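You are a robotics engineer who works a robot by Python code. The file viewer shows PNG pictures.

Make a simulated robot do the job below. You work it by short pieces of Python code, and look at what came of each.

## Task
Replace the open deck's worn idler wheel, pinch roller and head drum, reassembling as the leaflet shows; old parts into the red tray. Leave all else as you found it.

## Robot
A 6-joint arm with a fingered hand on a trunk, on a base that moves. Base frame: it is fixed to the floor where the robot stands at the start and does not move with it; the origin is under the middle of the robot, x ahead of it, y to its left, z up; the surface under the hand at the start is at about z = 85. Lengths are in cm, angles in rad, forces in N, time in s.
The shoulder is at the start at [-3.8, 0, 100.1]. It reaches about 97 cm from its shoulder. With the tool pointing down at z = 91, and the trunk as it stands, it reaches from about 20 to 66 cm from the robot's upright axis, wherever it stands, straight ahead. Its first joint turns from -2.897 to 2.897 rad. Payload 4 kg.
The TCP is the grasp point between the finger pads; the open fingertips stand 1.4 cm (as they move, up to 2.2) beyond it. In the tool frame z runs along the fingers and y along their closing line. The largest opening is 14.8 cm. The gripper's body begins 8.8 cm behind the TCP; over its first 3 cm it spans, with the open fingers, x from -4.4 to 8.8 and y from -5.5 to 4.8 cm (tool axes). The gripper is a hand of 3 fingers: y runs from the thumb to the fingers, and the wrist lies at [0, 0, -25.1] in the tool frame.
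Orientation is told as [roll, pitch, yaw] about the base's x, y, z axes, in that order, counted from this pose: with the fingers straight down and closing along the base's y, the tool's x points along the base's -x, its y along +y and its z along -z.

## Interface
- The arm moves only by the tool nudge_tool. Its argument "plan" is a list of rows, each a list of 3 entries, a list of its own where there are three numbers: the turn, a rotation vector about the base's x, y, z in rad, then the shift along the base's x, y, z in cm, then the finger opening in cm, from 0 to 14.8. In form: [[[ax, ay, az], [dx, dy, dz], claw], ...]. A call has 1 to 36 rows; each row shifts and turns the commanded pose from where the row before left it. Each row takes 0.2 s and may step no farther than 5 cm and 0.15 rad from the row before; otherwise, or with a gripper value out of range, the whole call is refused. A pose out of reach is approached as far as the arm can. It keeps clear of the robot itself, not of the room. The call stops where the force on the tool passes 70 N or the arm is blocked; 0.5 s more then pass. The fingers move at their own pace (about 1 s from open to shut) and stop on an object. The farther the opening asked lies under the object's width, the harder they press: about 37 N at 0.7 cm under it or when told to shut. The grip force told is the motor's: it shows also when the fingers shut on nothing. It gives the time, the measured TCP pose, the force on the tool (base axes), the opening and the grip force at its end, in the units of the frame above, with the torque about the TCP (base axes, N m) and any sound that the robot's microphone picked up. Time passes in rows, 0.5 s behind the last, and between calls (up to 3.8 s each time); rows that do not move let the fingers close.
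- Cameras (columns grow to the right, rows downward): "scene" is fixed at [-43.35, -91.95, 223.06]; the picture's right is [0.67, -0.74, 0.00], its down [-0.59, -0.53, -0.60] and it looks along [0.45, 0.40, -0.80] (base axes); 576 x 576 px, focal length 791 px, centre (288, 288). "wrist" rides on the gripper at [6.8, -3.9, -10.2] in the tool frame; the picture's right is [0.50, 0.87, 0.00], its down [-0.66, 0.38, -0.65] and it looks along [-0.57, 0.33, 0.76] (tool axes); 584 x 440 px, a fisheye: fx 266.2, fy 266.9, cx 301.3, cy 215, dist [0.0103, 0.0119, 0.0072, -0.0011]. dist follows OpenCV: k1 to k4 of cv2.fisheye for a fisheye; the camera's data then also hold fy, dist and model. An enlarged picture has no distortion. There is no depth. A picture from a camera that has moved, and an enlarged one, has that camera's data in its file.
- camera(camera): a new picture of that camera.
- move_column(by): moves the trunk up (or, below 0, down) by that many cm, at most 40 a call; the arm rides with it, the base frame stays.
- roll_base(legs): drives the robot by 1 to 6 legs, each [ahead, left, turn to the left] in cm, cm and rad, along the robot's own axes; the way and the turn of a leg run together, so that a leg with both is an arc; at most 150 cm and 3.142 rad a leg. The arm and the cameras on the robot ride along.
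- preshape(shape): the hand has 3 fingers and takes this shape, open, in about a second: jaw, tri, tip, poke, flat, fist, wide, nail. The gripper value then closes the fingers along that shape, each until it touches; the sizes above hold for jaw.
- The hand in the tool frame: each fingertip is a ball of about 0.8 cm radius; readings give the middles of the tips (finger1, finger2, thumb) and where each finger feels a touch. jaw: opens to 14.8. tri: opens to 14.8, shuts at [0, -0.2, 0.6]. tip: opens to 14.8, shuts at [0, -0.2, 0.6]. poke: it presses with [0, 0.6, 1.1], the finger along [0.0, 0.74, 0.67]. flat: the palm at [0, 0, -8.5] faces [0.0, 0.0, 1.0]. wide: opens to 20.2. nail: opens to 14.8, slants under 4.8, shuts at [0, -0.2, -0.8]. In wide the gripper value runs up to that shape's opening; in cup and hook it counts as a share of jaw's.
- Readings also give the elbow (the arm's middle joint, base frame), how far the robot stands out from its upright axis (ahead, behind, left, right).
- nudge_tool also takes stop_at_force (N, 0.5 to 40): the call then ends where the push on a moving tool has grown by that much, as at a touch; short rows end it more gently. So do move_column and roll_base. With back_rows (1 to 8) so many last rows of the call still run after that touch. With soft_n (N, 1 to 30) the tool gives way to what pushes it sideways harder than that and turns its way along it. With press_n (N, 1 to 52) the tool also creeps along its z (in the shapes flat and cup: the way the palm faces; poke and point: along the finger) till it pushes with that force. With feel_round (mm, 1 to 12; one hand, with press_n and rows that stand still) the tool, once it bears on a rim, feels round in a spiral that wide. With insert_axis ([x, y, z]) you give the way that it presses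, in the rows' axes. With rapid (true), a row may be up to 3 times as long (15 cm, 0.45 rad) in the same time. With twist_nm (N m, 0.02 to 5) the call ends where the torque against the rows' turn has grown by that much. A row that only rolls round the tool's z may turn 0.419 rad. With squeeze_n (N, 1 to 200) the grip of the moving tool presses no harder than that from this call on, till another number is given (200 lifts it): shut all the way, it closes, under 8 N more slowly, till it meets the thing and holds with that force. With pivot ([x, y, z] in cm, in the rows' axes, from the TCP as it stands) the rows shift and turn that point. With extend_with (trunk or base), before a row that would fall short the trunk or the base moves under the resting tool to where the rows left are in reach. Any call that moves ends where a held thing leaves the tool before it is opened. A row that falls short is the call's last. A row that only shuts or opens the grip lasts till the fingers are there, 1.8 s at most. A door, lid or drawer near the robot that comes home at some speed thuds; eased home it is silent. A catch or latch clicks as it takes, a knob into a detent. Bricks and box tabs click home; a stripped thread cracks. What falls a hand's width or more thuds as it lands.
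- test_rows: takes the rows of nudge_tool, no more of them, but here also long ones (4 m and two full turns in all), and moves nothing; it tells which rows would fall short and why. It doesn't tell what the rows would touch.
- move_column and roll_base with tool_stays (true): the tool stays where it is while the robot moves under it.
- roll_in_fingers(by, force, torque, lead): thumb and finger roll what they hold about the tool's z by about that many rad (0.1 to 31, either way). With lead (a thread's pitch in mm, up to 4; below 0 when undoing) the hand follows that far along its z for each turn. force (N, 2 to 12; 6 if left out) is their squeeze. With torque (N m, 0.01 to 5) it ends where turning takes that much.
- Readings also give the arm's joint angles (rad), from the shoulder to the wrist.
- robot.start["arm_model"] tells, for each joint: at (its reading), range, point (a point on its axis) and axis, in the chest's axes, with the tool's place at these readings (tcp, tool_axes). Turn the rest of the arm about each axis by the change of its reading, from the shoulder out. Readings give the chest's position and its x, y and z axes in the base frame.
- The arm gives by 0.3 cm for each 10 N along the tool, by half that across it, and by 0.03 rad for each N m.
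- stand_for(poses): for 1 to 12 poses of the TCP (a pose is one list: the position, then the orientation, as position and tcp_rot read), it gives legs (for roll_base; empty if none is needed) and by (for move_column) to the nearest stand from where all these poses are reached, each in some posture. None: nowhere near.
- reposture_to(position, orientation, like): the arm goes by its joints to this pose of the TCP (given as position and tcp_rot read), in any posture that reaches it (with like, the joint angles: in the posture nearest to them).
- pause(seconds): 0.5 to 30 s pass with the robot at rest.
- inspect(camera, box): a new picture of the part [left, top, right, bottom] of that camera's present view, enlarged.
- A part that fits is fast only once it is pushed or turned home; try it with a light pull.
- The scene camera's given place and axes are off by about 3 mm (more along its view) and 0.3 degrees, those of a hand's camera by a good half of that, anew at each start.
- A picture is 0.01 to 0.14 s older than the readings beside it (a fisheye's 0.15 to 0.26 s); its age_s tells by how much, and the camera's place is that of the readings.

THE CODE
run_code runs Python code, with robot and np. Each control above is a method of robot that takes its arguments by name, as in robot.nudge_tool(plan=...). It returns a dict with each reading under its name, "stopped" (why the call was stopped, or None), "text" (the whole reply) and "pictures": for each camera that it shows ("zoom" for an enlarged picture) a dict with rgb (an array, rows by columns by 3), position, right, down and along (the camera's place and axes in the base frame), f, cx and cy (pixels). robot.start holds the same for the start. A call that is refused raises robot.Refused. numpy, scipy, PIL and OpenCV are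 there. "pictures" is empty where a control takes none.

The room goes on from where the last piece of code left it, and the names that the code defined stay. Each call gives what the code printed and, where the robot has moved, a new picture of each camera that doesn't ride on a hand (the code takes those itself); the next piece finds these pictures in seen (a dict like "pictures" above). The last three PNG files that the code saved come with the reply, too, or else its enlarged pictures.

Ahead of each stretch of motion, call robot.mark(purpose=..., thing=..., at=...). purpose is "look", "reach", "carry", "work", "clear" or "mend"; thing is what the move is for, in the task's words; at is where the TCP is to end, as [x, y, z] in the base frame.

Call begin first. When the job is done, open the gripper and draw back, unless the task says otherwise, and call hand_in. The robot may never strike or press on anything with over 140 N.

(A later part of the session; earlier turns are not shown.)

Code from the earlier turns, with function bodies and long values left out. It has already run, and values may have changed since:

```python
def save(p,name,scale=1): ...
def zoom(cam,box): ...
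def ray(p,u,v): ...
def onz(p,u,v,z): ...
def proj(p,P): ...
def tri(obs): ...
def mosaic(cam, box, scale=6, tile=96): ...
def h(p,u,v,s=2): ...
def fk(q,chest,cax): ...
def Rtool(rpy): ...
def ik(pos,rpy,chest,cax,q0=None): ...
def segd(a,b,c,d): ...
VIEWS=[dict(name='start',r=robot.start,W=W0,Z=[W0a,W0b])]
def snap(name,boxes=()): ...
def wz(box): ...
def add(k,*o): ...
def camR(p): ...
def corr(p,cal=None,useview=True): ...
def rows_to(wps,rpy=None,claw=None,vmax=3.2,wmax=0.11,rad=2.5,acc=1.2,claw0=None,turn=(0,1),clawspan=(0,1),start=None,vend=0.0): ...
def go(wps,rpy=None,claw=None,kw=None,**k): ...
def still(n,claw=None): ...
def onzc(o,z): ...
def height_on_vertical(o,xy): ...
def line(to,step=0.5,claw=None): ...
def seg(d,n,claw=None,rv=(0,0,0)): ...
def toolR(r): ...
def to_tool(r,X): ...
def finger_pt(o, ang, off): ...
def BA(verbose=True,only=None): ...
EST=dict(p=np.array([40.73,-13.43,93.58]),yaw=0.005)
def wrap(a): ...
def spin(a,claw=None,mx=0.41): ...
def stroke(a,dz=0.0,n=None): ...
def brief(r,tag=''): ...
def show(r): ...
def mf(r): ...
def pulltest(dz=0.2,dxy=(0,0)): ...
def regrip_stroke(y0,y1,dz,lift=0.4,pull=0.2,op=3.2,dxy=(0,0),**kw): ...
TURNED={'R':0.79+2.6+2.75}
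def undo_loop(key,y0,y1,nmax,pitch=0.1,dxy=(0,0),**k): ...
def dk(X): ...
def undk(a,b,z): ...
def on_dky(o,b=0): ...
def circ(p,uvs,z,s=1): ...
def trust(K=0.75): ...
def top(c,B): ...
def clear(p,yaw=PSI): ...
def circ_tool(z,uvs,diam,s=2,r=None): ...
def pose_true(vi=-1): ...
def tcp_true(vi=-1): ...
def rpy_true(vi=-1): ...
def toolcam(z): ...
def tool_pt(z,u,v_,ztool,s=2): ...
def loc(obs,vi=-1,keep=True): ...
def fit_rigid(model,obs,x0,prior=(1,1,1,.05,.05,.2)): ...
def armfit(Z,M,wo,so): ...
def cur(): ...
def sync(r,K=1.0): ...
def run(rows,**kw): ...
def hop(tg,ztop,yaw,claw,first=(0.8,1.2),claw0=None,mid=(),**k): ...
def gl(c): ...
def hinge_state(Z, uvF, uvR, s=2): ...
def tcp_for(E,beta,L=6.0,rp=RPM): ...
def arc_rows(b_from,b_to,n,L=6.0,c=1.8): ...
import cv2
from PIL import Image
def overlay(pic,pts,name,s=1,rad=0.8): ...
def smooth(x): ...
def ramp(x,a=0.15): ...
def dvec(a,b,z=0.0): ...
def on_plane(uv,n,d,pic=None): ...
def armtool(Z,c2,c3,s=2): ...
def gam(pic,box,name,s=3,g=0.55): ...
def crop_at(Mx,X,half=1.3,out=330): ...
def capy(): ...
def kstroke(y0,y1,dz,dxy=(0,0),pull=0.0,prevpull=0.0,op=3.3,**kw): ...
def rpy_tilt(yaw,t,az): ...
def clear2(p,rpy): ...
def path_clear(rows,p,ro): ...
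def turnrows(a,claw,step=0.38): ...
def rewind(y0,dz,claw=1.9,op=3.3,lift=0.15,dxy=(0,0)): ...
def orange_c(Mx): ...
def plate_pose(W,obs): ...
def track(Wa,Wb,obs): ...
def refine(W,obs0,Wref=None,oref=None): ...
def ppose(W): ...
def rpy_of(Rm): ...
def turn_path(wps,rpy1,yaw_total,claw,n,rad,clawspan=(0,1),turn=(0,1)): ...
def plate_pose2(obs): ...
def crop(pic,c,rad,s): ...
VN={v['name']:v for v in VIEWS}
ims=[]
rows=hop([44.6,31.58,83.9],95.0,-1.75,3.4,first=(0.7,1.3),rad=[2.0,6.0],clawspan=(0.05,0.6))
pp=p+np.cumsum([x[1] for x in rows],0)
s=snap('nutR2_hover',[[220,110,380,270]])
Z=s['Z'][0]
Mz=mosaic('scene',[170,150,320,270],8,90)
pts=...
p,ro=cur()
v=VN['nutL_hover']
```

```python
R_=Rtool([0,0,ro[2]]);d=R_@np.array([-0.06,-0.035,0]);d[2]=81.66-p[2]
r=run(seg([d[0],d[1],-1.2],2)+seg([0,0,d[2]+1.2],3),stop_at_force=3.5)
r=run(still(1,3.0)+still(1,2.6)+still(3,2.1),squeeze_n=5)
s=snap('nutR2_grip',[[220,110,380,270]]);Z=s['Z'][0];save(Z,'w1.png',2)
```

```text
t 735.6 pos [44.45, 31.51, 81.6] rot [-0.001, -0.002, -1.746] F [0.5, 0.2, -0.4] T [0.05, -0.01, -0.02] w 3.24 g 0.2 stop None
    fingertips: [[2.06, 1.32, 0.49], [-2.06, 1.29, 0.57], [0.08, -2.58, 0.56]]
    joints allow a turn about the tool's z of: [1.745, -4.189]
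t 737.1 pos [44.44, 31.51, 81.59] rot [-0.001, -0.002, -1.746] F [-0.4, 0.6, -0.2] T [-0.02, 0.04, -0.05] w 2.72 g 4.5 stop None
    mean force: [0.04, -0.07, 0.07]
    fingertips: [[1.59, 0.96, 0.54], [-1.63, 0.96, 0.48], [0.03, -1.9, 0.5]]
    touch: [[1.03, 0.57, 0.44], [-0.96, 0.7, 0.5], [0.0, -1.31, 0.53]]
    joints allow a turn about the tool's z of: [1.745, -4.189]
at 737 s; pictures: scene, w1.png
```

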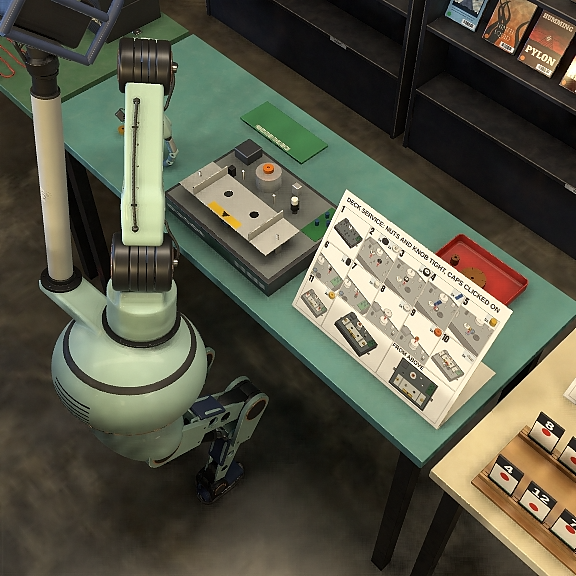

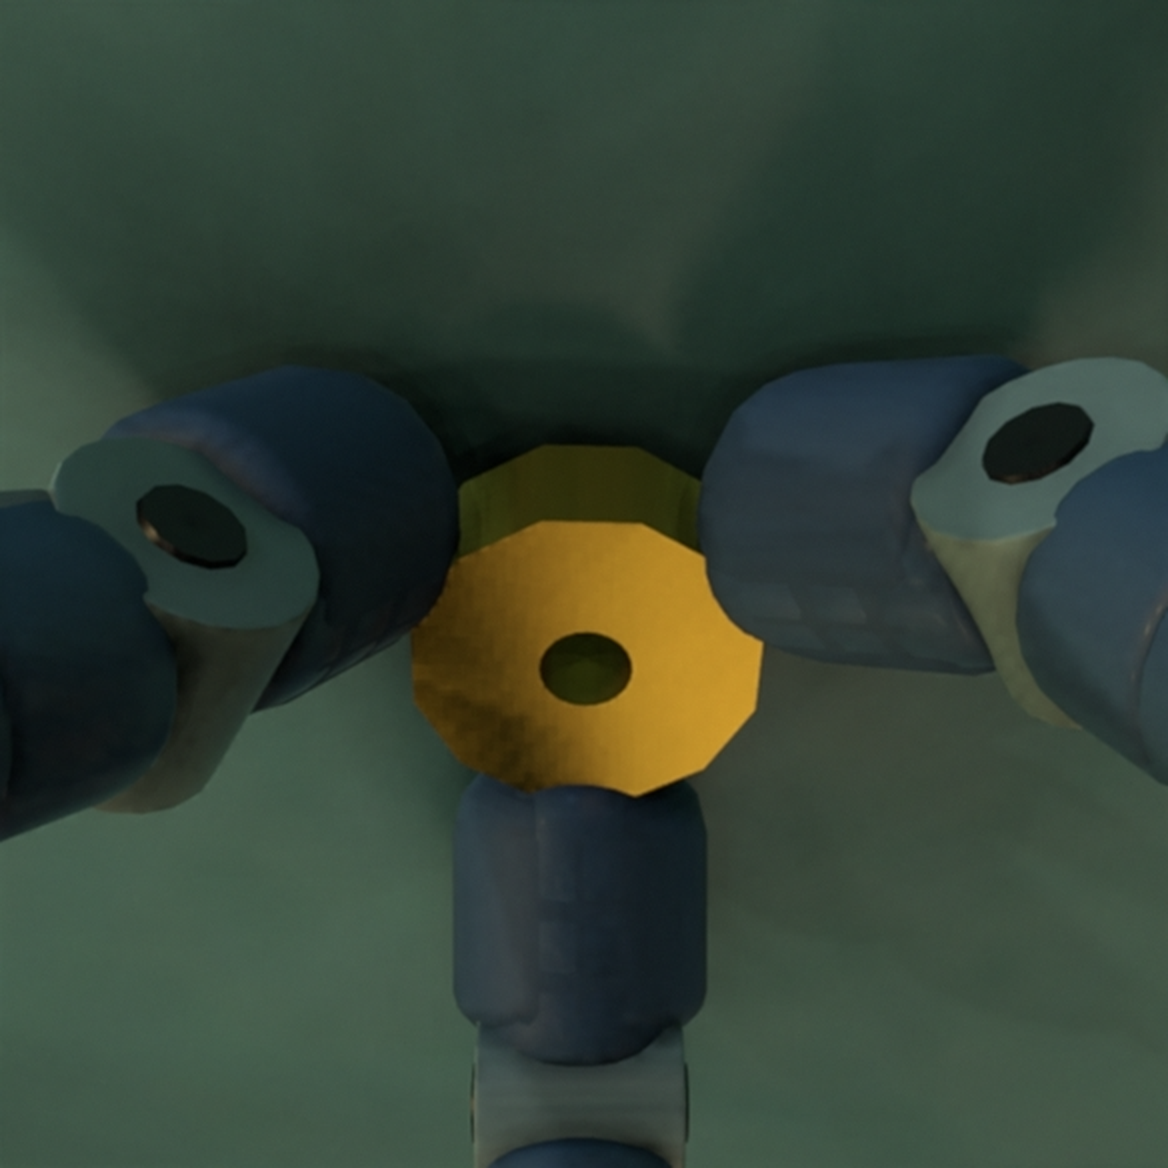

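```python
print(np.round(tool_pt(Z,586,668,0.1),3))
robot.mark(purpose='carry',thing='yellow nut (right)',at=[40.64,-13.45,91.3])
r=run(seg([0,0,0.3],1)+seg([0,0,0.7],1)+still(1))
s=snap('nutR2_lift',[[220,110,380,270]]);Z=s['Z'][0];save(Z,'w1.png',2)
```

```text
[-0.04  0.14  0.1 ]
t 738.0 pos [44.43, 31.43, 82.58] rot [-0.001, -0.002, -1.746] F [-0.3, -0.4, -0.4] T [0.0, 0.0, 0.0] w 2.72 g 5.2 stop None
    fingertips: [[1.59, 0.96, 0.54], [-1.63, 0.96, 0.48], [0.03, -1.9, 0.5]]
    touch: [[1.04, 0.59, 0.52], [-1.04, 0.71, 0.54], [0.04, -1.36, 0.53]]
    joints allow a turn about the tool's z of: [1.745, -4.189]
at 738 s; pictures: scene, w1.png
```

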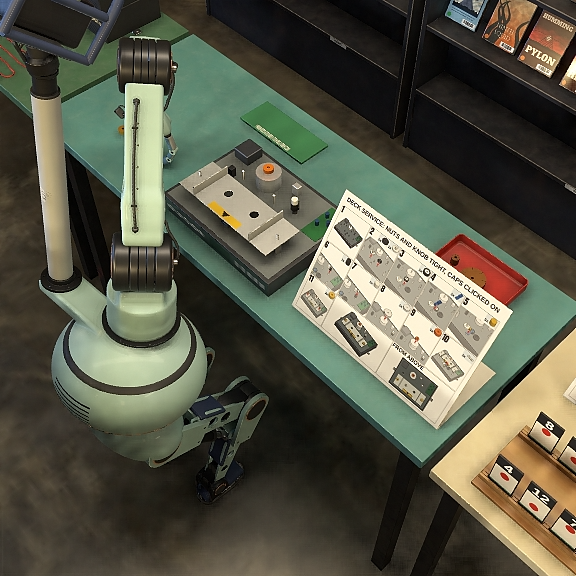

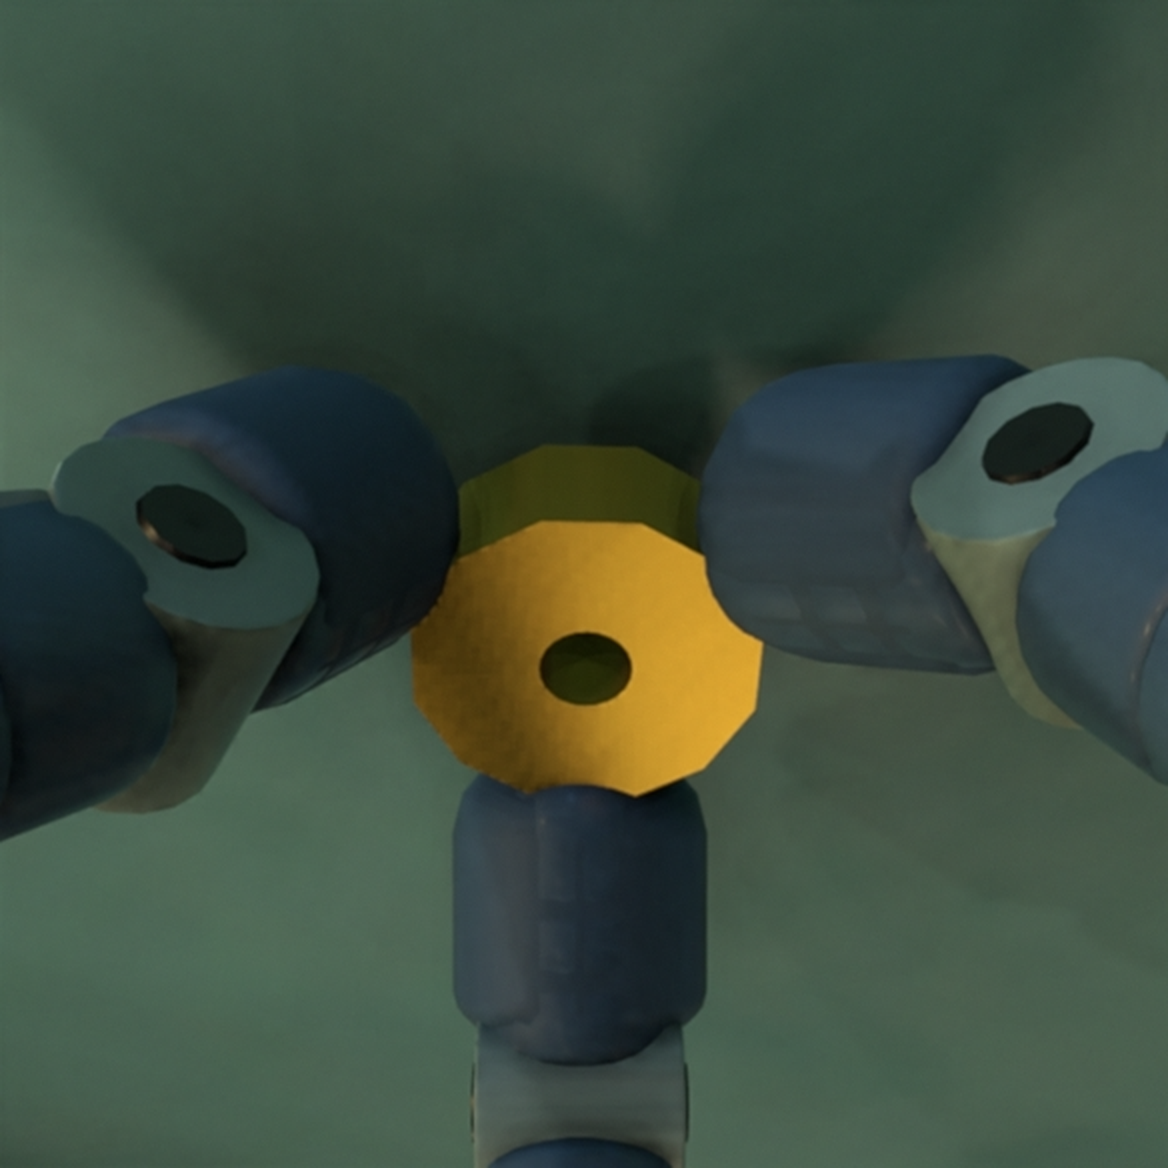

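```python
p,ro=cur()
tg=np.array([40.64-0.03,-13.45+0.03,93.1])
rows=rows_to([[p[0],p[1],95.0],[tg[0],tg[1],95.0],tg],[0,0,-1.75],None,vmax=2.8,acc=0.6,rad=[6,1.8])
pp=p+np.cumsum([x[1] for x in rows],0);print(len(rows),np.round(pp,1).tolist())
r=run(rows+still(1))
s=snap('nutR2_over',[[220,110,380,270],[150,40,450,340]]);Z=s['Z'][0];save(Z,'w1.png',2)
B=mosaic('scene',[262,208,294,244],24,40);save(B,'m.png',1)
```

```text
25 [[44.5, 31.5, 83.0], [44.5, 31.5, 83.9], [44.5, 31.5, 85.5], [44.5, 31.5, 87.6], [44.5, 31.4, 90.3], [44.4, 30.5, 92.9], [44.2, 28.3, 94.6], [44.0, 25.6, 95.0], [43.7, 22.8, 95.0], [43.5, 20.1, 95.0], [43.2, 17.3, 95.0], [43.0, 14.5, 95.0], [42.8, 11.8, 95.0], [42.5, 9.0, 95.0], [42.3, 6.3, 95.0], [42.1, 3.5, 95.0], [41.8, 0.7, 95.0], [41.6, -2.0, 95.0], [41.4, -4.8, 95.0], [41.1, -7.5, 95.0], [40.9, -10.1, 95.0], [40.7, -12.1, 95.0], [40.6, -13.2, 94.1], [40.6, -13.4, 93.3], [40.6, -13.4, 93.1]]
t 743.4 pos [40.48, -13.32, 93.21] rot [-0.001, -0.002, -1.746] F [0.4, -0.6, -0.1] T [0.02, -0.04, -0.02] w 2.72 g 5.2 stop None
    fingertips: [[1.59, 0.96, 0.54], [-1.63, 0.96, 0.48], [0.03, -1.9, 0.5]]
    touch: [[0.99, 0.6, 0.54], [-1.07, 0.68, 0.62], [-0.05, -1.26, 0.5]]
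    joints allow a turn about the tool's z of: [3.142, -2.793]
at 743 s; pictures: scene, w1.png, m.png
```

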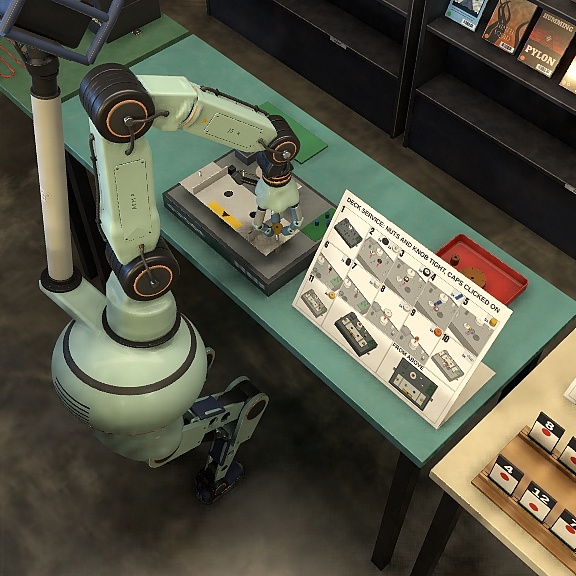

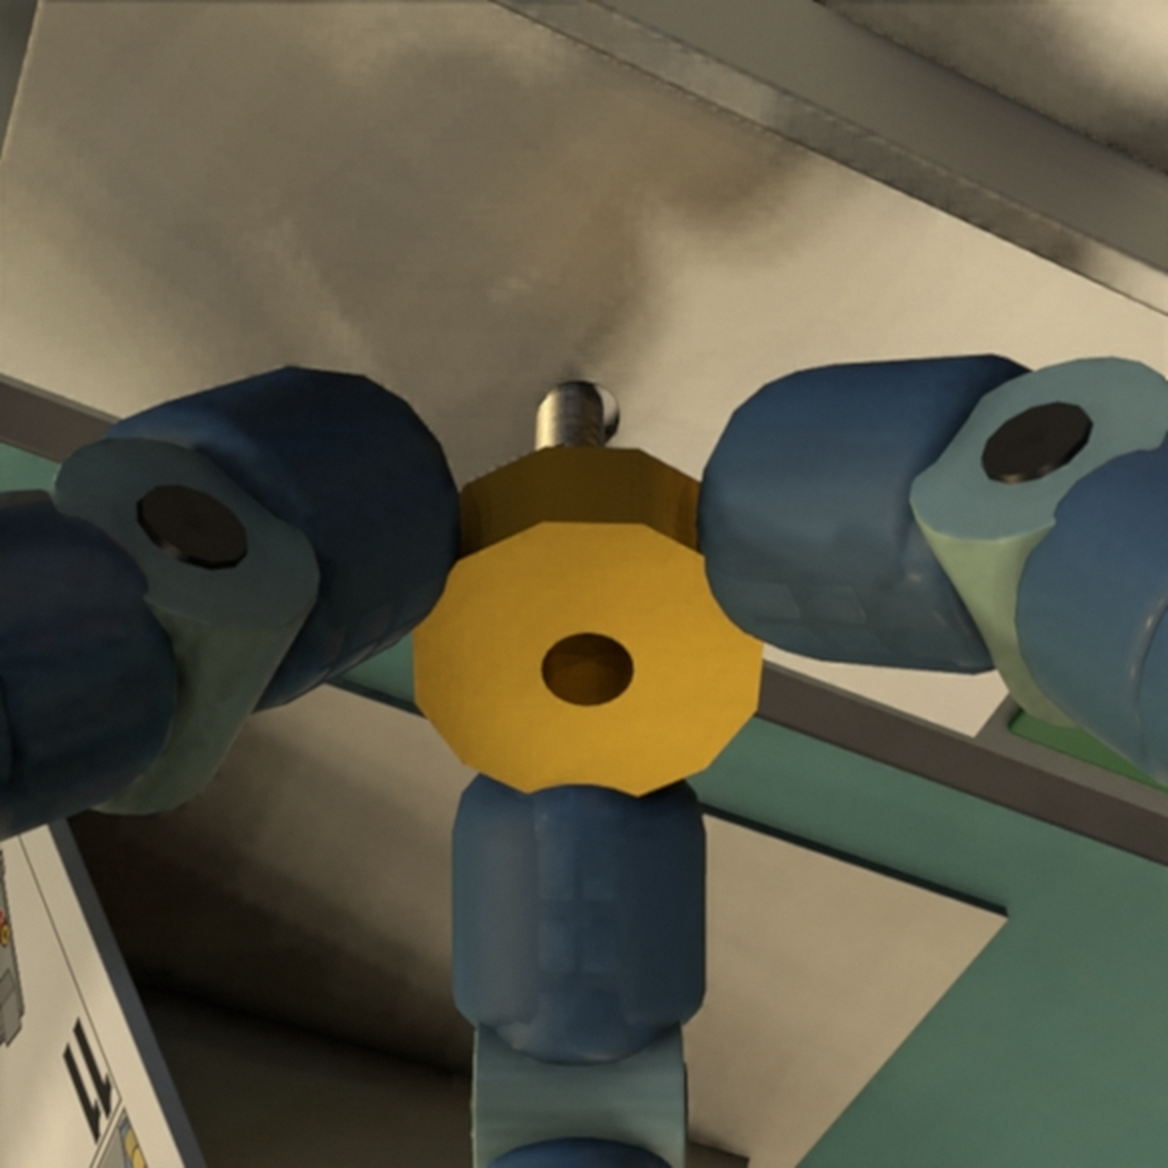

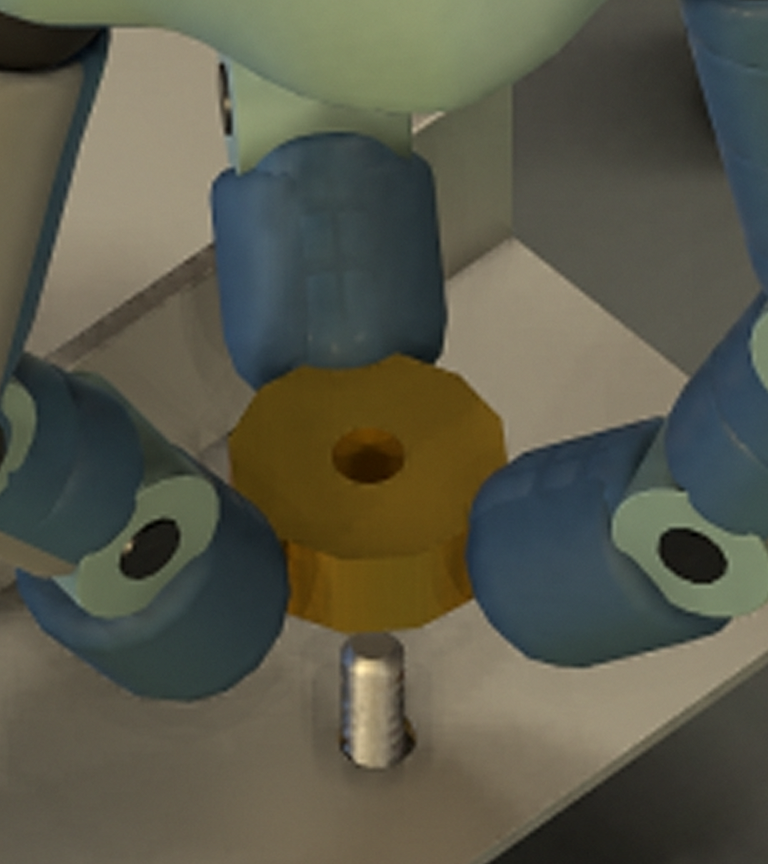

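```python
def align(Z,nut_uv,stud_uv,zstud,B,nx,ny,sx,sy,key,znut=0.1):
    p,ro=cur();R_=Rtool([0,0,ro[2]])
    a=tool_pt(Z,*nut_uv,znut);b=tool_pt(Z,*stud_uv,zstud)
    rt=np.array([0.497,0.868,0]);e1=(b-a)@rt;u1=(R_@rt)[:2]
    print('nut',np.round(a,3),'stud',np.round(b,3),'wrist err %.3f'%e1,np.round(u1,3))
    zt=p[2]-znut
    A_=onzc((B,nx,ny),zt);S_=onzc((B,sx,sy),90.78)
    hv=(S_-corr(B)['position'])[:2];hv/=np.linalg.norm(hv);u2=np.array([hv[1],-hv[0]]);e2=(S_-A_)[:2]@u2
    print('scene nut',np.round(A_,3),'stud',np.round(S_,3),'err %.3f'%e2,np.round(u2,3),'along %.3f'%((S_-A_)[:2]@hv))
    d=np.linalg.solve(np.array([u1,u2]),[e1,e2]);print('shift',np.round(d,3));return d
dA=align(Z,(587.5,668),(570,415),93.15-89.42,B,368,456,372.5,646,'nutR')
```

```text
nut [-0.04  0.15  0.1 ] stud [-0.1  -0.    3.73] wrist err -0.157 [0.94 0.34]
scene nut [ 40.85 -13.25  93.04] stud [ 40.62 -13.49  90.78] err 0.022 [ 0.68 -0.73] along -0.331
shift [-0.12 -0.14]
at 743 s; pictures: none, as the robot has not moved
```

```python
p,ro=cur();print(p)
r=run(seg([-0.12,-0.13,-0.5],2)+seg([0,0,-0.6],4)+seg([0,0,91.12-p[2]+1.1],5),stop_at_force=2.5)
s=snap('nutR2_on',[[220,110,380,270]]);Z=s['Z'][0];save(Z,'w1.png',2)
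B=mosaic('scene',[262,208,294,244],24,40);save(B,'m.png',1)
```

```text
[ 40.56 -13.38  93.14]
t 746.0 pos [40.44, -13.46, 91.06] rot [-0.001, -0.002, -1.746] F [0.6, -0.9, 1.1] T [0.0, -0.02, 0.01] w 2.7 g 5.5 stop None
    fingertips: [[1.59, 0.96, 0.54], [-1.63, 0.96, 0.48], [0.03, -1.9, 0.5]]
    touch: [[1.11, 0.77, 0.46], [-0.97, 0.67, 0.53], [0.06, -1.19, 0.53]]
    joints allow a turn about the tool's z of: [3.142, -2.793]
at 746 s; pictures: scene, w1.png, m.png
```

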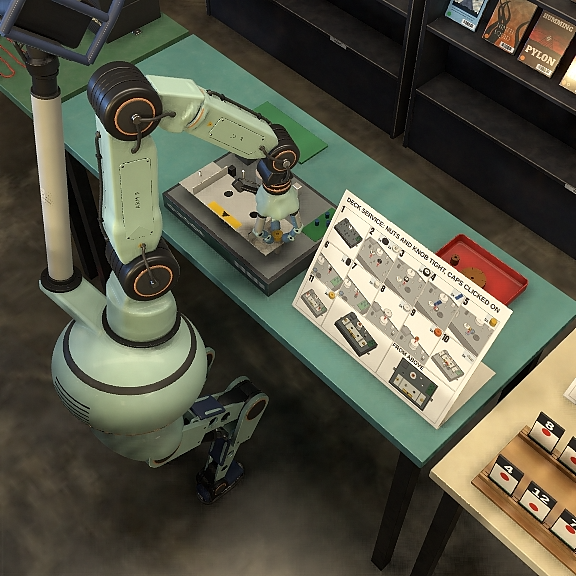

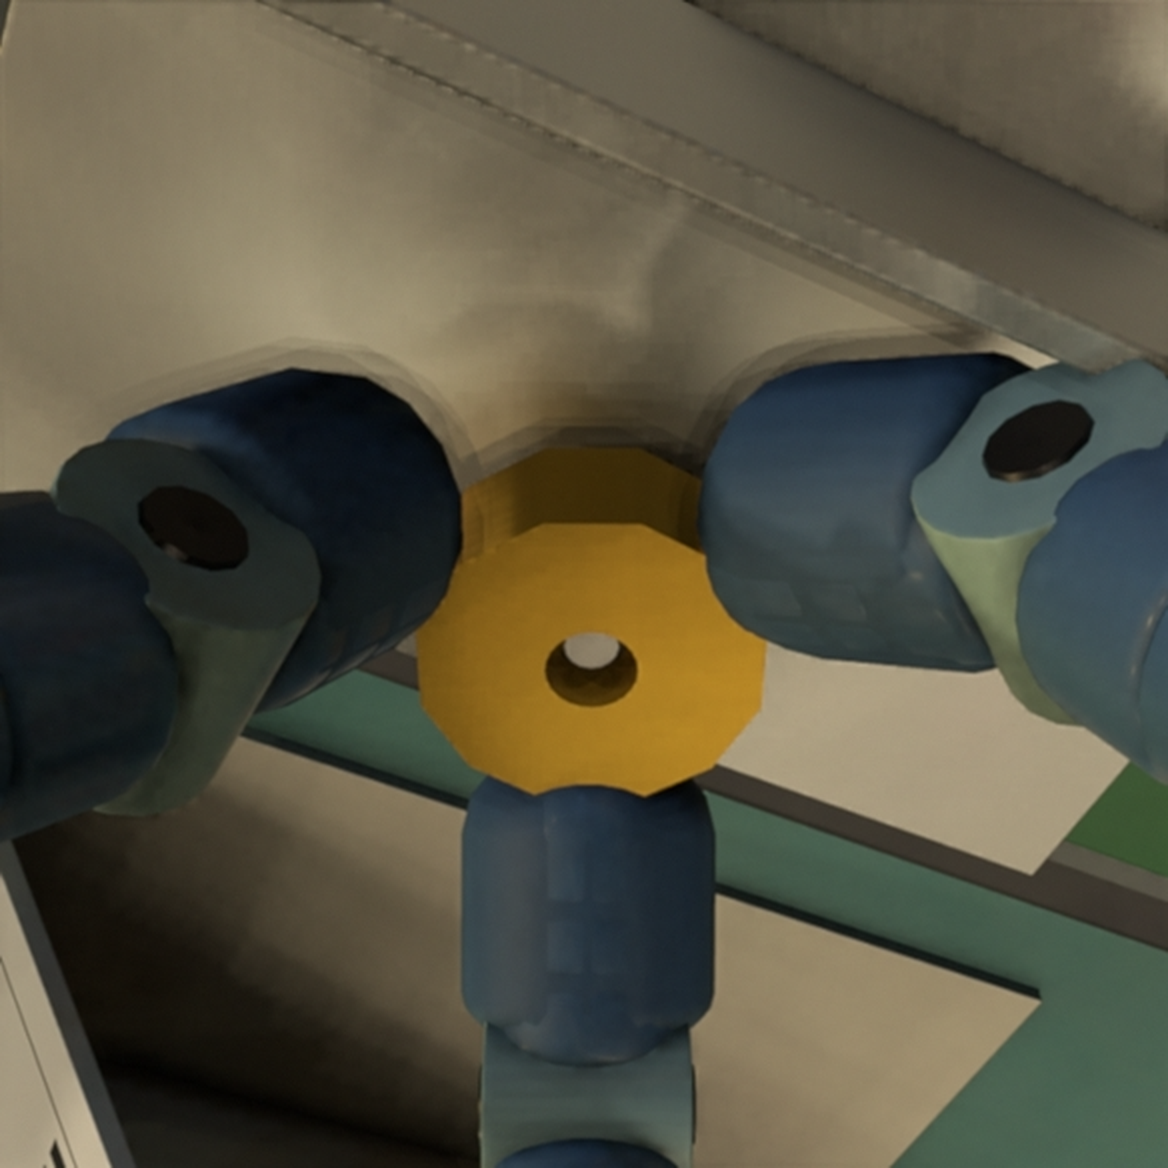

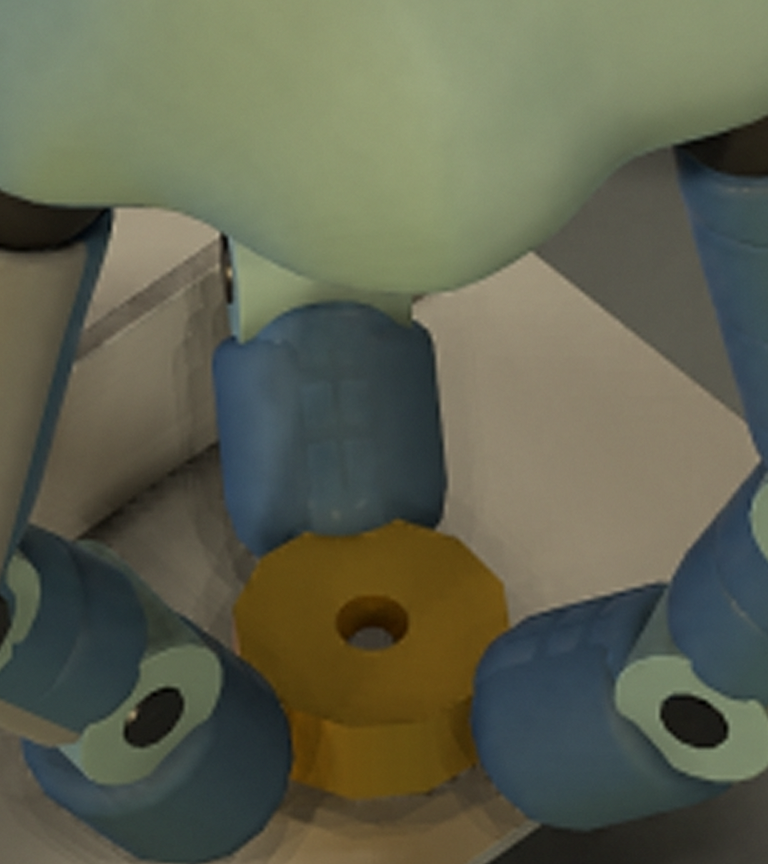

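```python
robot.mark(purpose='work',thing='yellow nut (right)',at=[40.5,-13.45,90.87])
y0=EST['yaw'];print(EST)
r=run(seg([0,0,-0.02],1,1.75)+turnrows(-4.45-y0,1.75),twist_nm=0.09,squeeze_n=8)
TURNED['nutR2']=wrap(y0-r['tcp_rot'][2]) if r['stopped'] else y0+4.45
print(TURNED,EST)
s=snap('nutR2_s1',[[220,110,380,270]]);Z=s['Z'][0];save(Z,'w1.png',1)
B=mosaic('scene',[262,208,294,244],18,40);save(B,'m.png',1)
```

```text
{'p': array([ 40.44, -13.49,  91.1 ]), 'yaw': np.float64(-1.7474396394908045), 'tilt': array([-0., -0.])}
t 748.2 pos [40.51, -13.49, 90.93] rot [-0.004, 0.001, 1.83] F [1.6, 0.3, 0.5] T [0.03, -0.02, 0.06] w 2.58 g 8.2 stop None
    fingertips: [[1.64, 0.83, 0.5], [-1.56, 0.91, 0.33], [0.03, -1.9, 0.5]]
    touch: [[0.96, 0.6, 0.48], [-0.91, 0.58, 0.4], [-0.06, -1.35, 0.53]]
    joints allow a turn about the tool's z of: [0.524, -5.411]
{'R': 19.89, 'L': np.float64(21.756095872000003), 'K': 22.0, 'Kon': np.float64(19.90434824574367), 'nutR2': np.float64(2.702560360509196)} {'p': array([ 40.47, -13.49,  91.02]), 'yaw': np.float64(-4.451274122871835), 'tilt': array([-0.,  0.])}
at 748 s; pictures: scene, w1.png, m.png
```

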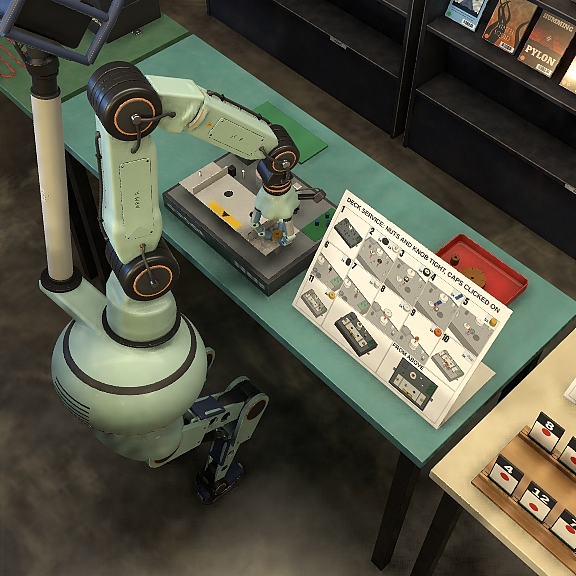

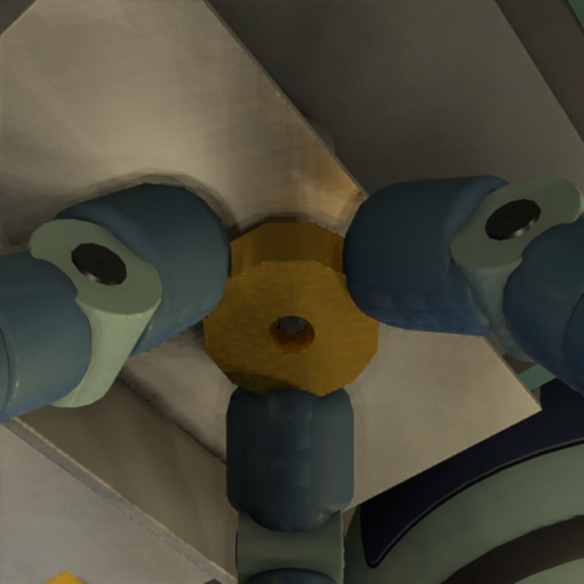

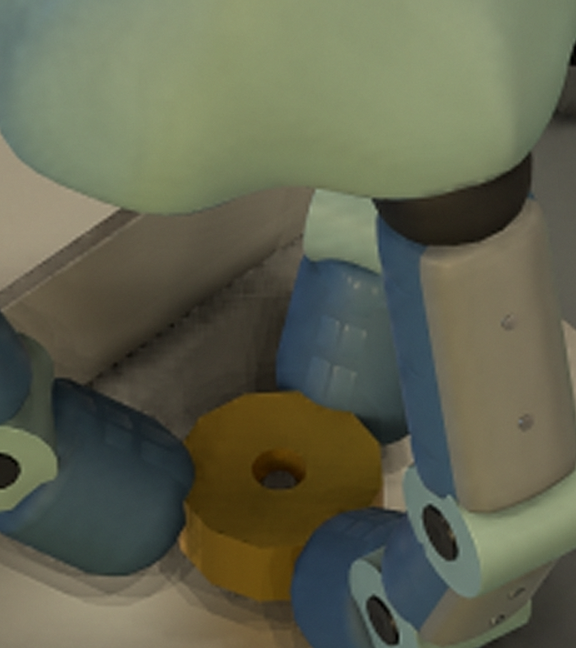

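```python
def stroke(key,a=2.618,dz=-0.025,dxy=(0,0),tw=0.09,cl=1.75):
    rows=still(1,3.2)+seg([0,0,0.7],1,3.2)+spin(a,3.2)+seg([dxy[0],dxy[1],-0.7+dz],1,3.2)+still(1,2.6)+still(2,cl)
    r=run(rows,squeeze_n=8)
    if r['stopped'] or r.get('touch') is None or len(r['touch'])<3 or np.linalg.norm(mf(r))>5: print('check grip');return r,False
    y0=r['tcp_rot'][2]
    r=run(turnrows(-a,cl),twist_nm=tw)
    TURNED[key]+=(y0-r['tcp_rot'][2])%(2*np.pi)
    print('turned',round(TURNED[key],2))
    return r,not r['stopped']
for i in range(2):
    r,ok=stroke('nutR2')
    if not ok: break
s=snap('nutR2_s3',[[220,110,380,270]]);Z=s['Z'][0];save(Z,'w1.png',1)
B=mosaic('scene',[262,208,294,244],18,40);save(B,'m.png',1)
```

```text
t 752.4 pos [40.48, -13.5, 90.93] rot [0.0, 0.004, -1.838] F [1.9, -0.1, -0.3] T [0.02, 0.03, -0.01] w 2.73 g 6.5 stop None
    mean force: [0.8, 0.12, 0.27]
    fingertips: [[1.63, 0.95, 0.52], [-1.66, 0.91, 0.49], [0.01, -1.75, 0.39]]
    touch: [[1.02, 0.61, 0.55], [-1.12, 0.62, 0.5], [0.17, -1.25, 0.45]]
    joints allow a turn about the tool's z of: [3.142, -2.793]
t 754.5 pos [40.47, -13.47, 90.89] rot [0.0, -0.001, 1.832] F [1.5, 0.2, 0.1] T [0.03, -0.01, 0.05] w 2.65 g 6.0 stop None
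    fingertips: [[1.63, 0.95, 0.52], [-1.5, 0.94, 0.47], [-0.04, -1.92, 0.5]]
    touch: [[1.14, 0.49, 0.5], [-1.08, 0.71, 0.56], [0.06, -1.3, 0.51]]
    joints allow a turn about the tool's z of: [0.524, -5.411]
turned 5.32
t 758.4 pos [40.5, -13.58, 90.98] rot [-0.001, 0.007, -1.835] F [1.4, -0.3, 0.5] T [0.01, 0.02, 0.02] w 2.88 g 6.1 stop None
    mean force: [1.23, 0.45, 0.01]
    fingertips: [[1.76, 1.02, 0.54], [-1.65, 0.96, 0.39], [0.02, -1.74, 0.42]]
    touch: [[1.22, 0.61, 0.5], [-1.07, 0.49, 0.5], [-0.1, -1.26, 0.34]]
    joints allow a turn about the tool's z of: [3.142, -2.793]
t 760.5 pos [40.5, -13.53, 91.1] rot [-0.003, 0.0, 1.829] F [1.6, 1.8, 0.8] T [0.03, -0.04, 0.05] w 2.74 g 7.5 stop None
    fingertips: [[1.53, 0.95, 0.34], [-1.58, 0.85, 0.31], [-0.03, -1.94, 0.54]]
    touch: [[1.09, 0.46, 0.34], [-1.19, 0.42, 0.42], [0.02, -1.3, 0.52]]
    joints allow a turn about the tool's z of: [0.524, -5.411]
turned 7.93
at 760 s; pictures: scene, w1.png, m.png
```

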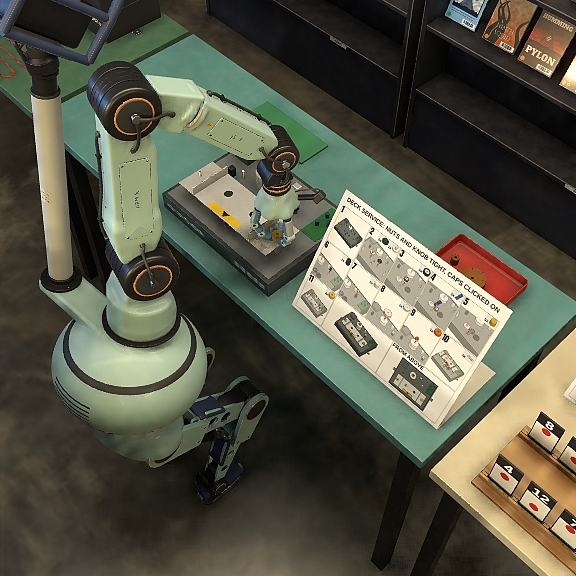

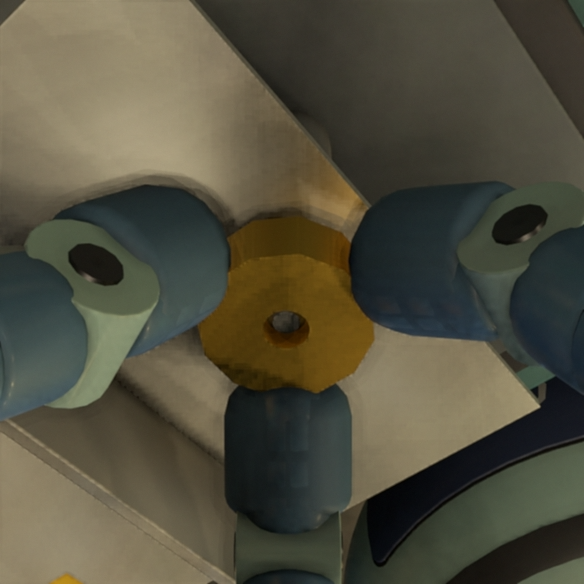

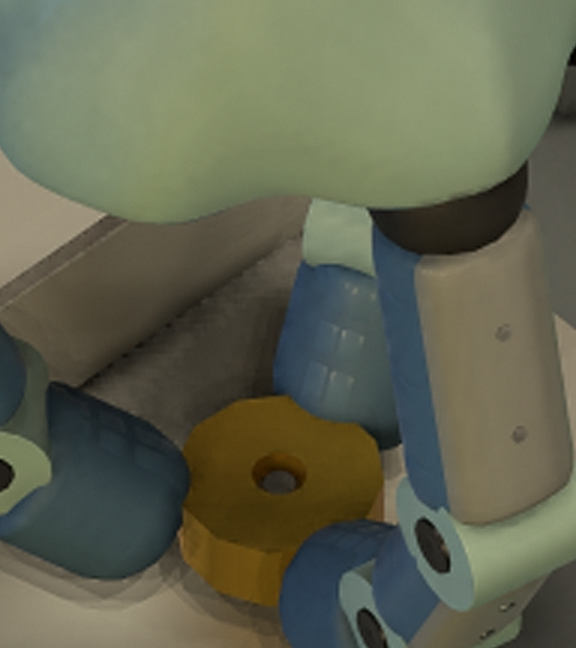

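```python
for i in range(4):
    r,ok=stroke('nutR2',dxy=(0.07,0.05) if i==0 else (0,0),dz=-0.02)
    if not ok: break
s=snap('nutR2_s7',[[220,110,380,270]]);Z=s['Z'][0];save(Z,'w1.png',1)
B=mosaic('scene',[262,208,294,244],18,40);save(B,'m.png',1)
```

```text
t 764.3 pos [40.59, -13.44, 90.86] rot [0.003, 0.002, -1.837] F [0.6, -0.1, -0.6] T [0.0, 0.03, 0.0] w 2.95 g 6.5 stop None
    mean force: [0.72, -0.4, 0.26]
    fingertips: [[1.53, 0.95, 0.34], [-1.62, 0.84, 0.45], [0.03, -1.87, 0.42]]
    touch: [[1.01, 0.65, 0.5], [-1.13, 0.63, 0.35], [-0.3, -1.29, 0.39]]
    joints allow a turn about the tool's z of: [3.142, -2.793]
t 766.3 pos [40.61, -13.53, 90.92] rot [-0.001, 0.004, 1.831] F [1.7, -3.0, 0.1] T [0.01, -0.03, 0.02] w 2.84 g 8.0 stop None
    fingertips: [[1.53, 0.95, 0.34], [-1.62, 0.84, 0.45], [-0.01, -1.79, 0.43]]
    touch: [[1.04, 0.7, 0.39], [-1.13, 0.61, 0.42], [-0.16, -1.31, 0.39]]
    joints allow a turn about the tool's z of: [0.524, -5.411]
turned 10.55
t 769.8 pos [40.64, -13.55, 90.97] rot [0.0, -0.004, -1.835] F [-0.4, -1.5, 0.6] T [0.0, 0.01, 0.02] w 2.74 g 8.1 stop None
    mean force: [-0.2, -0.85, -0.03]
    fingertips: [[1.53, 0.95, 0.34], [-1.57, 0.92, 0.46], [0.03, -1.94, 0.49]]
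    touch: [[1.03, 0.58, 0.35], [-1.04, 0.73, 0.37], [0.25, -1.29, 0.53]]
    joints allow a turn about the tool's z of: [3.142, -2.793]
t 772.1 pos [40.63, -13.44, 90.88] rot [-0.001, -0.001, 1.833] F [-2.3, -1.9, 0.4] T [-0.04, 0.04, 0.03] w 2.66 g 6.7 stop None
    fingertips: [[1.64, 0.99, 0.52], [-1.47, 0.84, 0.48], [0.03, -1.94, 0.49]]
    touch: [[1.08, 0.67, 0.49], [-0.96, 0.67, 0.58], [0.22, -1.28, 0.47]]
    joints allow a turn about the tool's z of: [0.524, -5.411]
turned 13.17
t 776.6 pos [40.6, -13.44, 90.87] rot [0.002, 0.003, -1.831] F [2.7, -0.7, 0.1] T [0.02, -0.01, 0.03] w 2.74 g 6.0 stop None
    mean force: [1.48, -1.38, 0.57]
    fingertips: [[1.6, 0.92, 0.45], [-1.69, 1.01, 0.47], [-0.07, -1.79, 0.44]]
    touch: [[1.0, 0.45, 0.43], [-1.13, 0.6, 0.49], [0.0, -1.14, 0.48]]
    joints allow a turn about the tool's z of: [3.142, -2.793]
t 778.7 pos [40.47, -13.42, 90.94] rot [0.0, 0.0, 1.827] F [1.2, -2.0, -1.1] T [-0.02, -0.05, -0.01] w 2.87 g 7.6 stop None
    fingertips: [[1.55, 0.88, 0.35], [-1.62, 0.86, 0.37], [-0.05, -1.88, 0.39]]
    touch: [[1.14, 0.49, 0.41], [-1.12, 0.58, 0.38], [0.03, -1.36, 0.47]]
    joints allow a turn about the tool's z of: [0.524, -5.411]
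turned 15.79
t 782.4 pos [40.63, -13.51, 91.01] rot [-0.004, 0.004, -1.839] F [0.9, 0.8, -0.2] T [0.02, -0.03, -0.06] w 2.83 g 6.1 stop None
    mean force: [1.27, 0.35, 0.39]
    fingertips: [[1.78, 0.91, 0.56], [-1.62, 0.86, 0.37], [-0.05, -1.88, 0.39]]
    touch: [[1.15, 0.73, 0.48], [-1.08, 0.54, 0.34], [-0.12, -1.18, 0.39]]
    joints allow a turn about the tool's z of: [3.142, -2.793]
t 784.6 pos [40.61, -13.53, 91.02] rot [0.004, 0.001, 1.831] F [0.3, -2.2, -0.4] T [-0.03, 0.0, 0.01] w 2.76 g 5.6 stop None
    fingertips: [[1.6, 0.94, 0.49], [-1.62, 0.86, 0.37], [0.01, -1.92, 0.47]]
    touch: [[1.08, 0.59, 0.52], [-1.11, 0.46, 0.45], [-0.09, -1.23, 0.49]]
    joints allow a turn about the tool's z of: [0.524, -5.411]
turned 18.4
at 785 s; pictures: scene, w1.png, m.png
```

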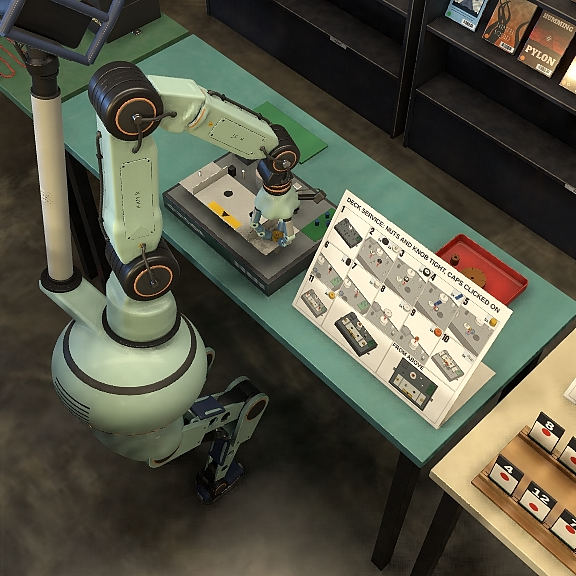

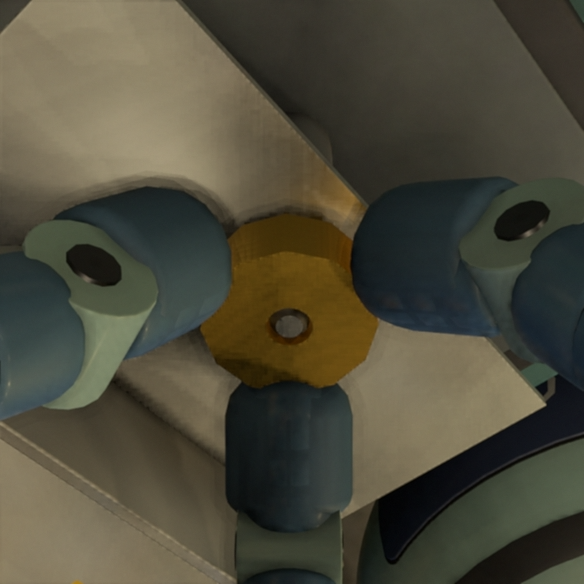

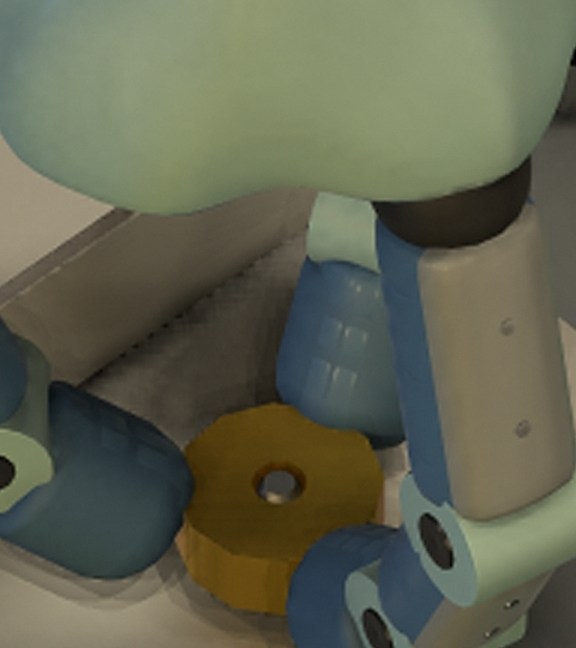

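```python
a=2.618
rows=still(1,3.2)+seg([0,0,0.7],1,3.2)+spin(a,3.2)+seg([0,-0.04,-0.72],1,3.2)+still(1,2.6)+still(2,1.5)
r=run(rows,squeeze_n=14)
y0=r['tcp_rot'][2]
rows=[[[0,0,-x],[0,0,0],1.5] for x in [0.15,0.3,0.3,0.25,0.15]+[0.09]*16]
r=run(rows,twist_nm=0.15)
TURNED['nutR2']+=(y0-r['tcp_rot'][2])%(2*np.pi);print(TURNED);print(r['text'])
s=snap('nutR2_s8',[[220,110,380,270]]);Z=s['Z'][0];save(Z,'w1.png',1)
B=mosaic('scene',[262,208,294,244],18,40);save(B,'m.png',1)
```

```text
t 788.9 pos [40.55, -13.48, 90.81] rot [0.002, 0.0, -1.837] F [0.8, 0.0, 1.0] T [0.0, 0.01, -0.01] w 2.82 g 13.7 stop None
    mean force: [0.57, -0.41, -0.04]
    fingertips: [[1.55, 0.92, 0.41], [-1.62, 0.79, 0.37], [0.02, -1.76, 0.44]]
    touch: [[1.03, 0.72, 0.34], [-1.09, 0.58, 0.36], [-0.16, -1.26, 0.43]]
    joints allow a turn about the tool's z of: [3.142, -2.793]
t 793.3 pos [40.56, -13.56, 90.8] rot [-0.001, -0.002, 2.437] F [1.5, -0.1, 0.8] T [-0.02, 0.05, 0.15] w 2.77 g 14.2 stop stopped in row 16: the torque grew by the amount asked; the commanded pose is now the measured one
    fingertips: [[1.51, 0.83, 0.39], [-1.49, 0.89, 0.39], [0.02, -1.76, 0.44]]
    touch: [[1.0, 0.75, 0.48], [-1.13, 0.65, 0.39], [-0.15, -1.28, 0.45]]
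    joints allow a turn about the tool's z of: [1.047, -4.887]
    stopped in row 16: the torque grew by the amount asked; the commanded pose is now the measured one
{'R': 19.89, 'L': np.float64(21.756095872000003), 'K': 22.0, 'Kon': np.float64(19.90434824574367), 'nutR2': np.float64(20.4128575107663)}
t: 793.3
position: [40.56, -13.56, 90.8]
tcp_rot: [-0.001, -0.002, 2.437]
ft_force: [1.5, -0.1, 0.8]
ft_torque: [-0.02, 0.05, 0.15]
grip_width: 2.77
grasp_force: 14.2
shape: wide
fingertips: [[1.51, 0.83, 0.39], [-1.49, 0.89, 0.39], [0.02, -1.76, 0.44]]
touch: [[1.0, 0.75, 0.48], [-1.13, 0.65, 0.39], [-0.15, -1.28, 0.45]]
joint angles: [0.347, -0.185, 0.0, 2.349, 0.096, 0.796, 1.866]
elbow: [15.51, -3.17, 137.38]
joints allow a turn about the tool's z of: [1.047, -4.887]
trunk travel left (down, up): [-15.0, 16.7]
robot x, y, heading: [14.72, -3.97, -0.004]
stands out: [36.6, 31.6, 34.5, 26.0]
chest position: [8.17, -4.07, 100.67]
chest axes: [[0.9806, -0.0025, -0.1961], [0.0026, 1.0, 0.0001], [0.1961, -0.0006, 0.9806]]
stopped in row 16: the torque grew by the amount asked; the commanded pose is now the measured one
at 793 s; pictures: scene, w1.png, m.png
```

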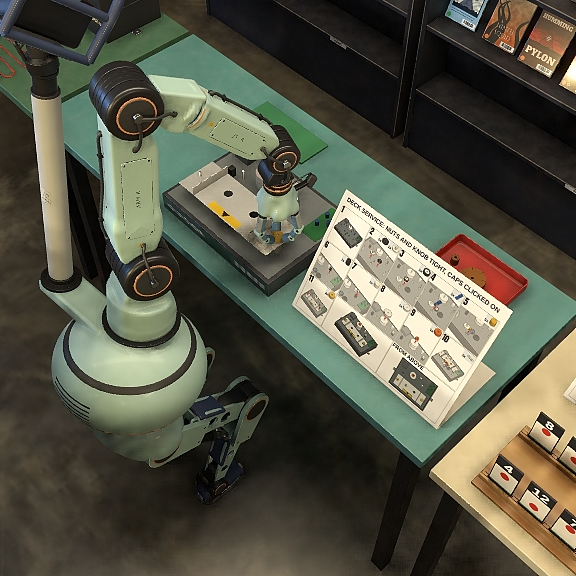

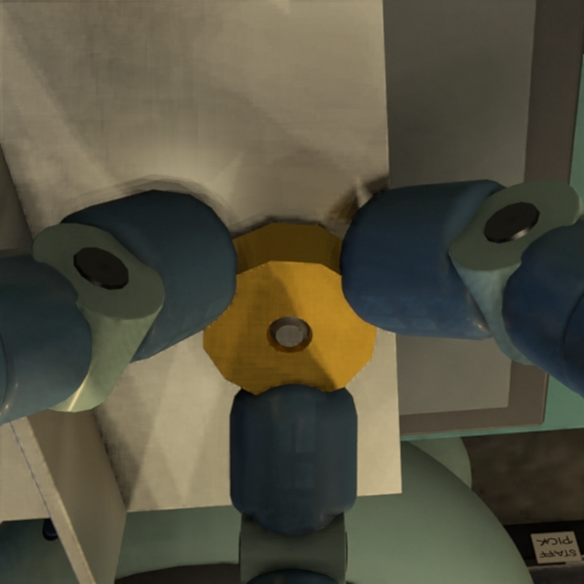

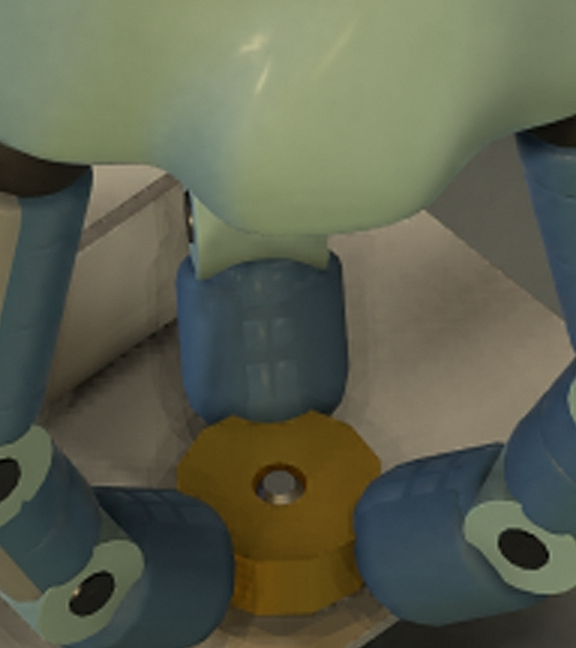

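```python
robot.mark(purpose='clear',thing='yellow nut (right)',at=[40.56,-13.5,93.0])
r=run(still(1,2.6)+still(2,3.3))
print(r.get('touch'),EST)
assert not r.get('touch')
robot.mark(purpose='reach',thing='yellow nut (left)',at=[45.85,47.42,81.6])
p,ro=cur()
yt=3.1
rows=turn_path([[p[0],p[1],95.0],[45.85,47.42,95.0],[45.85,47.42,83.9]],[0,0,ro[2]+yt],yt,3.3,27,[1.5,9.0],turn=(0.1,0.95))
pp=p+np.cumsum([x[1] for x in rows],0);print(len(rows),np.round(pp,1).tolist(),max(np.linalg.norm(x[0]) for x in rows),np.round(np.cumsum([x[0][2] for x in rows]),2))
print(robot.test_rows(plan=rows)['text'])
```

```text
t 794.4 pos [40.52, -13.52, 90.83] rot [0.0, -0.002, 2.429] F [-0.2, 0.4, 0.0] T [0.0, 0.0, 0.02] w 3.16 g 0.1 stop None
    mean force: [0.99, -1.18, 0.24]
    fingertips: [[1.81, 0.98, 0.52], [-1.75, 1.02, 0.36], [-0.06, -2.01, 0.41]]
    touch: [[1.12, 0.71, 0.51], -, -]
    joints allow a turn about the tool's z of: [1.047, -4.887]
[[1.12, 0.71, 0.51], None, None] {'p': array([ 40.54, -13.54,  90.81]), 'yaw': np.float64(-3.8493853071795865), 'tilt': array([ 0., -0.])}
Traceback (most recent call last):
  File "code256", line 4, in <module>
    assert not r.get('touch')
           ^^^^^^^^^^^^^^^^^^
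AssertionError
at 794 s; pictures: scene
```

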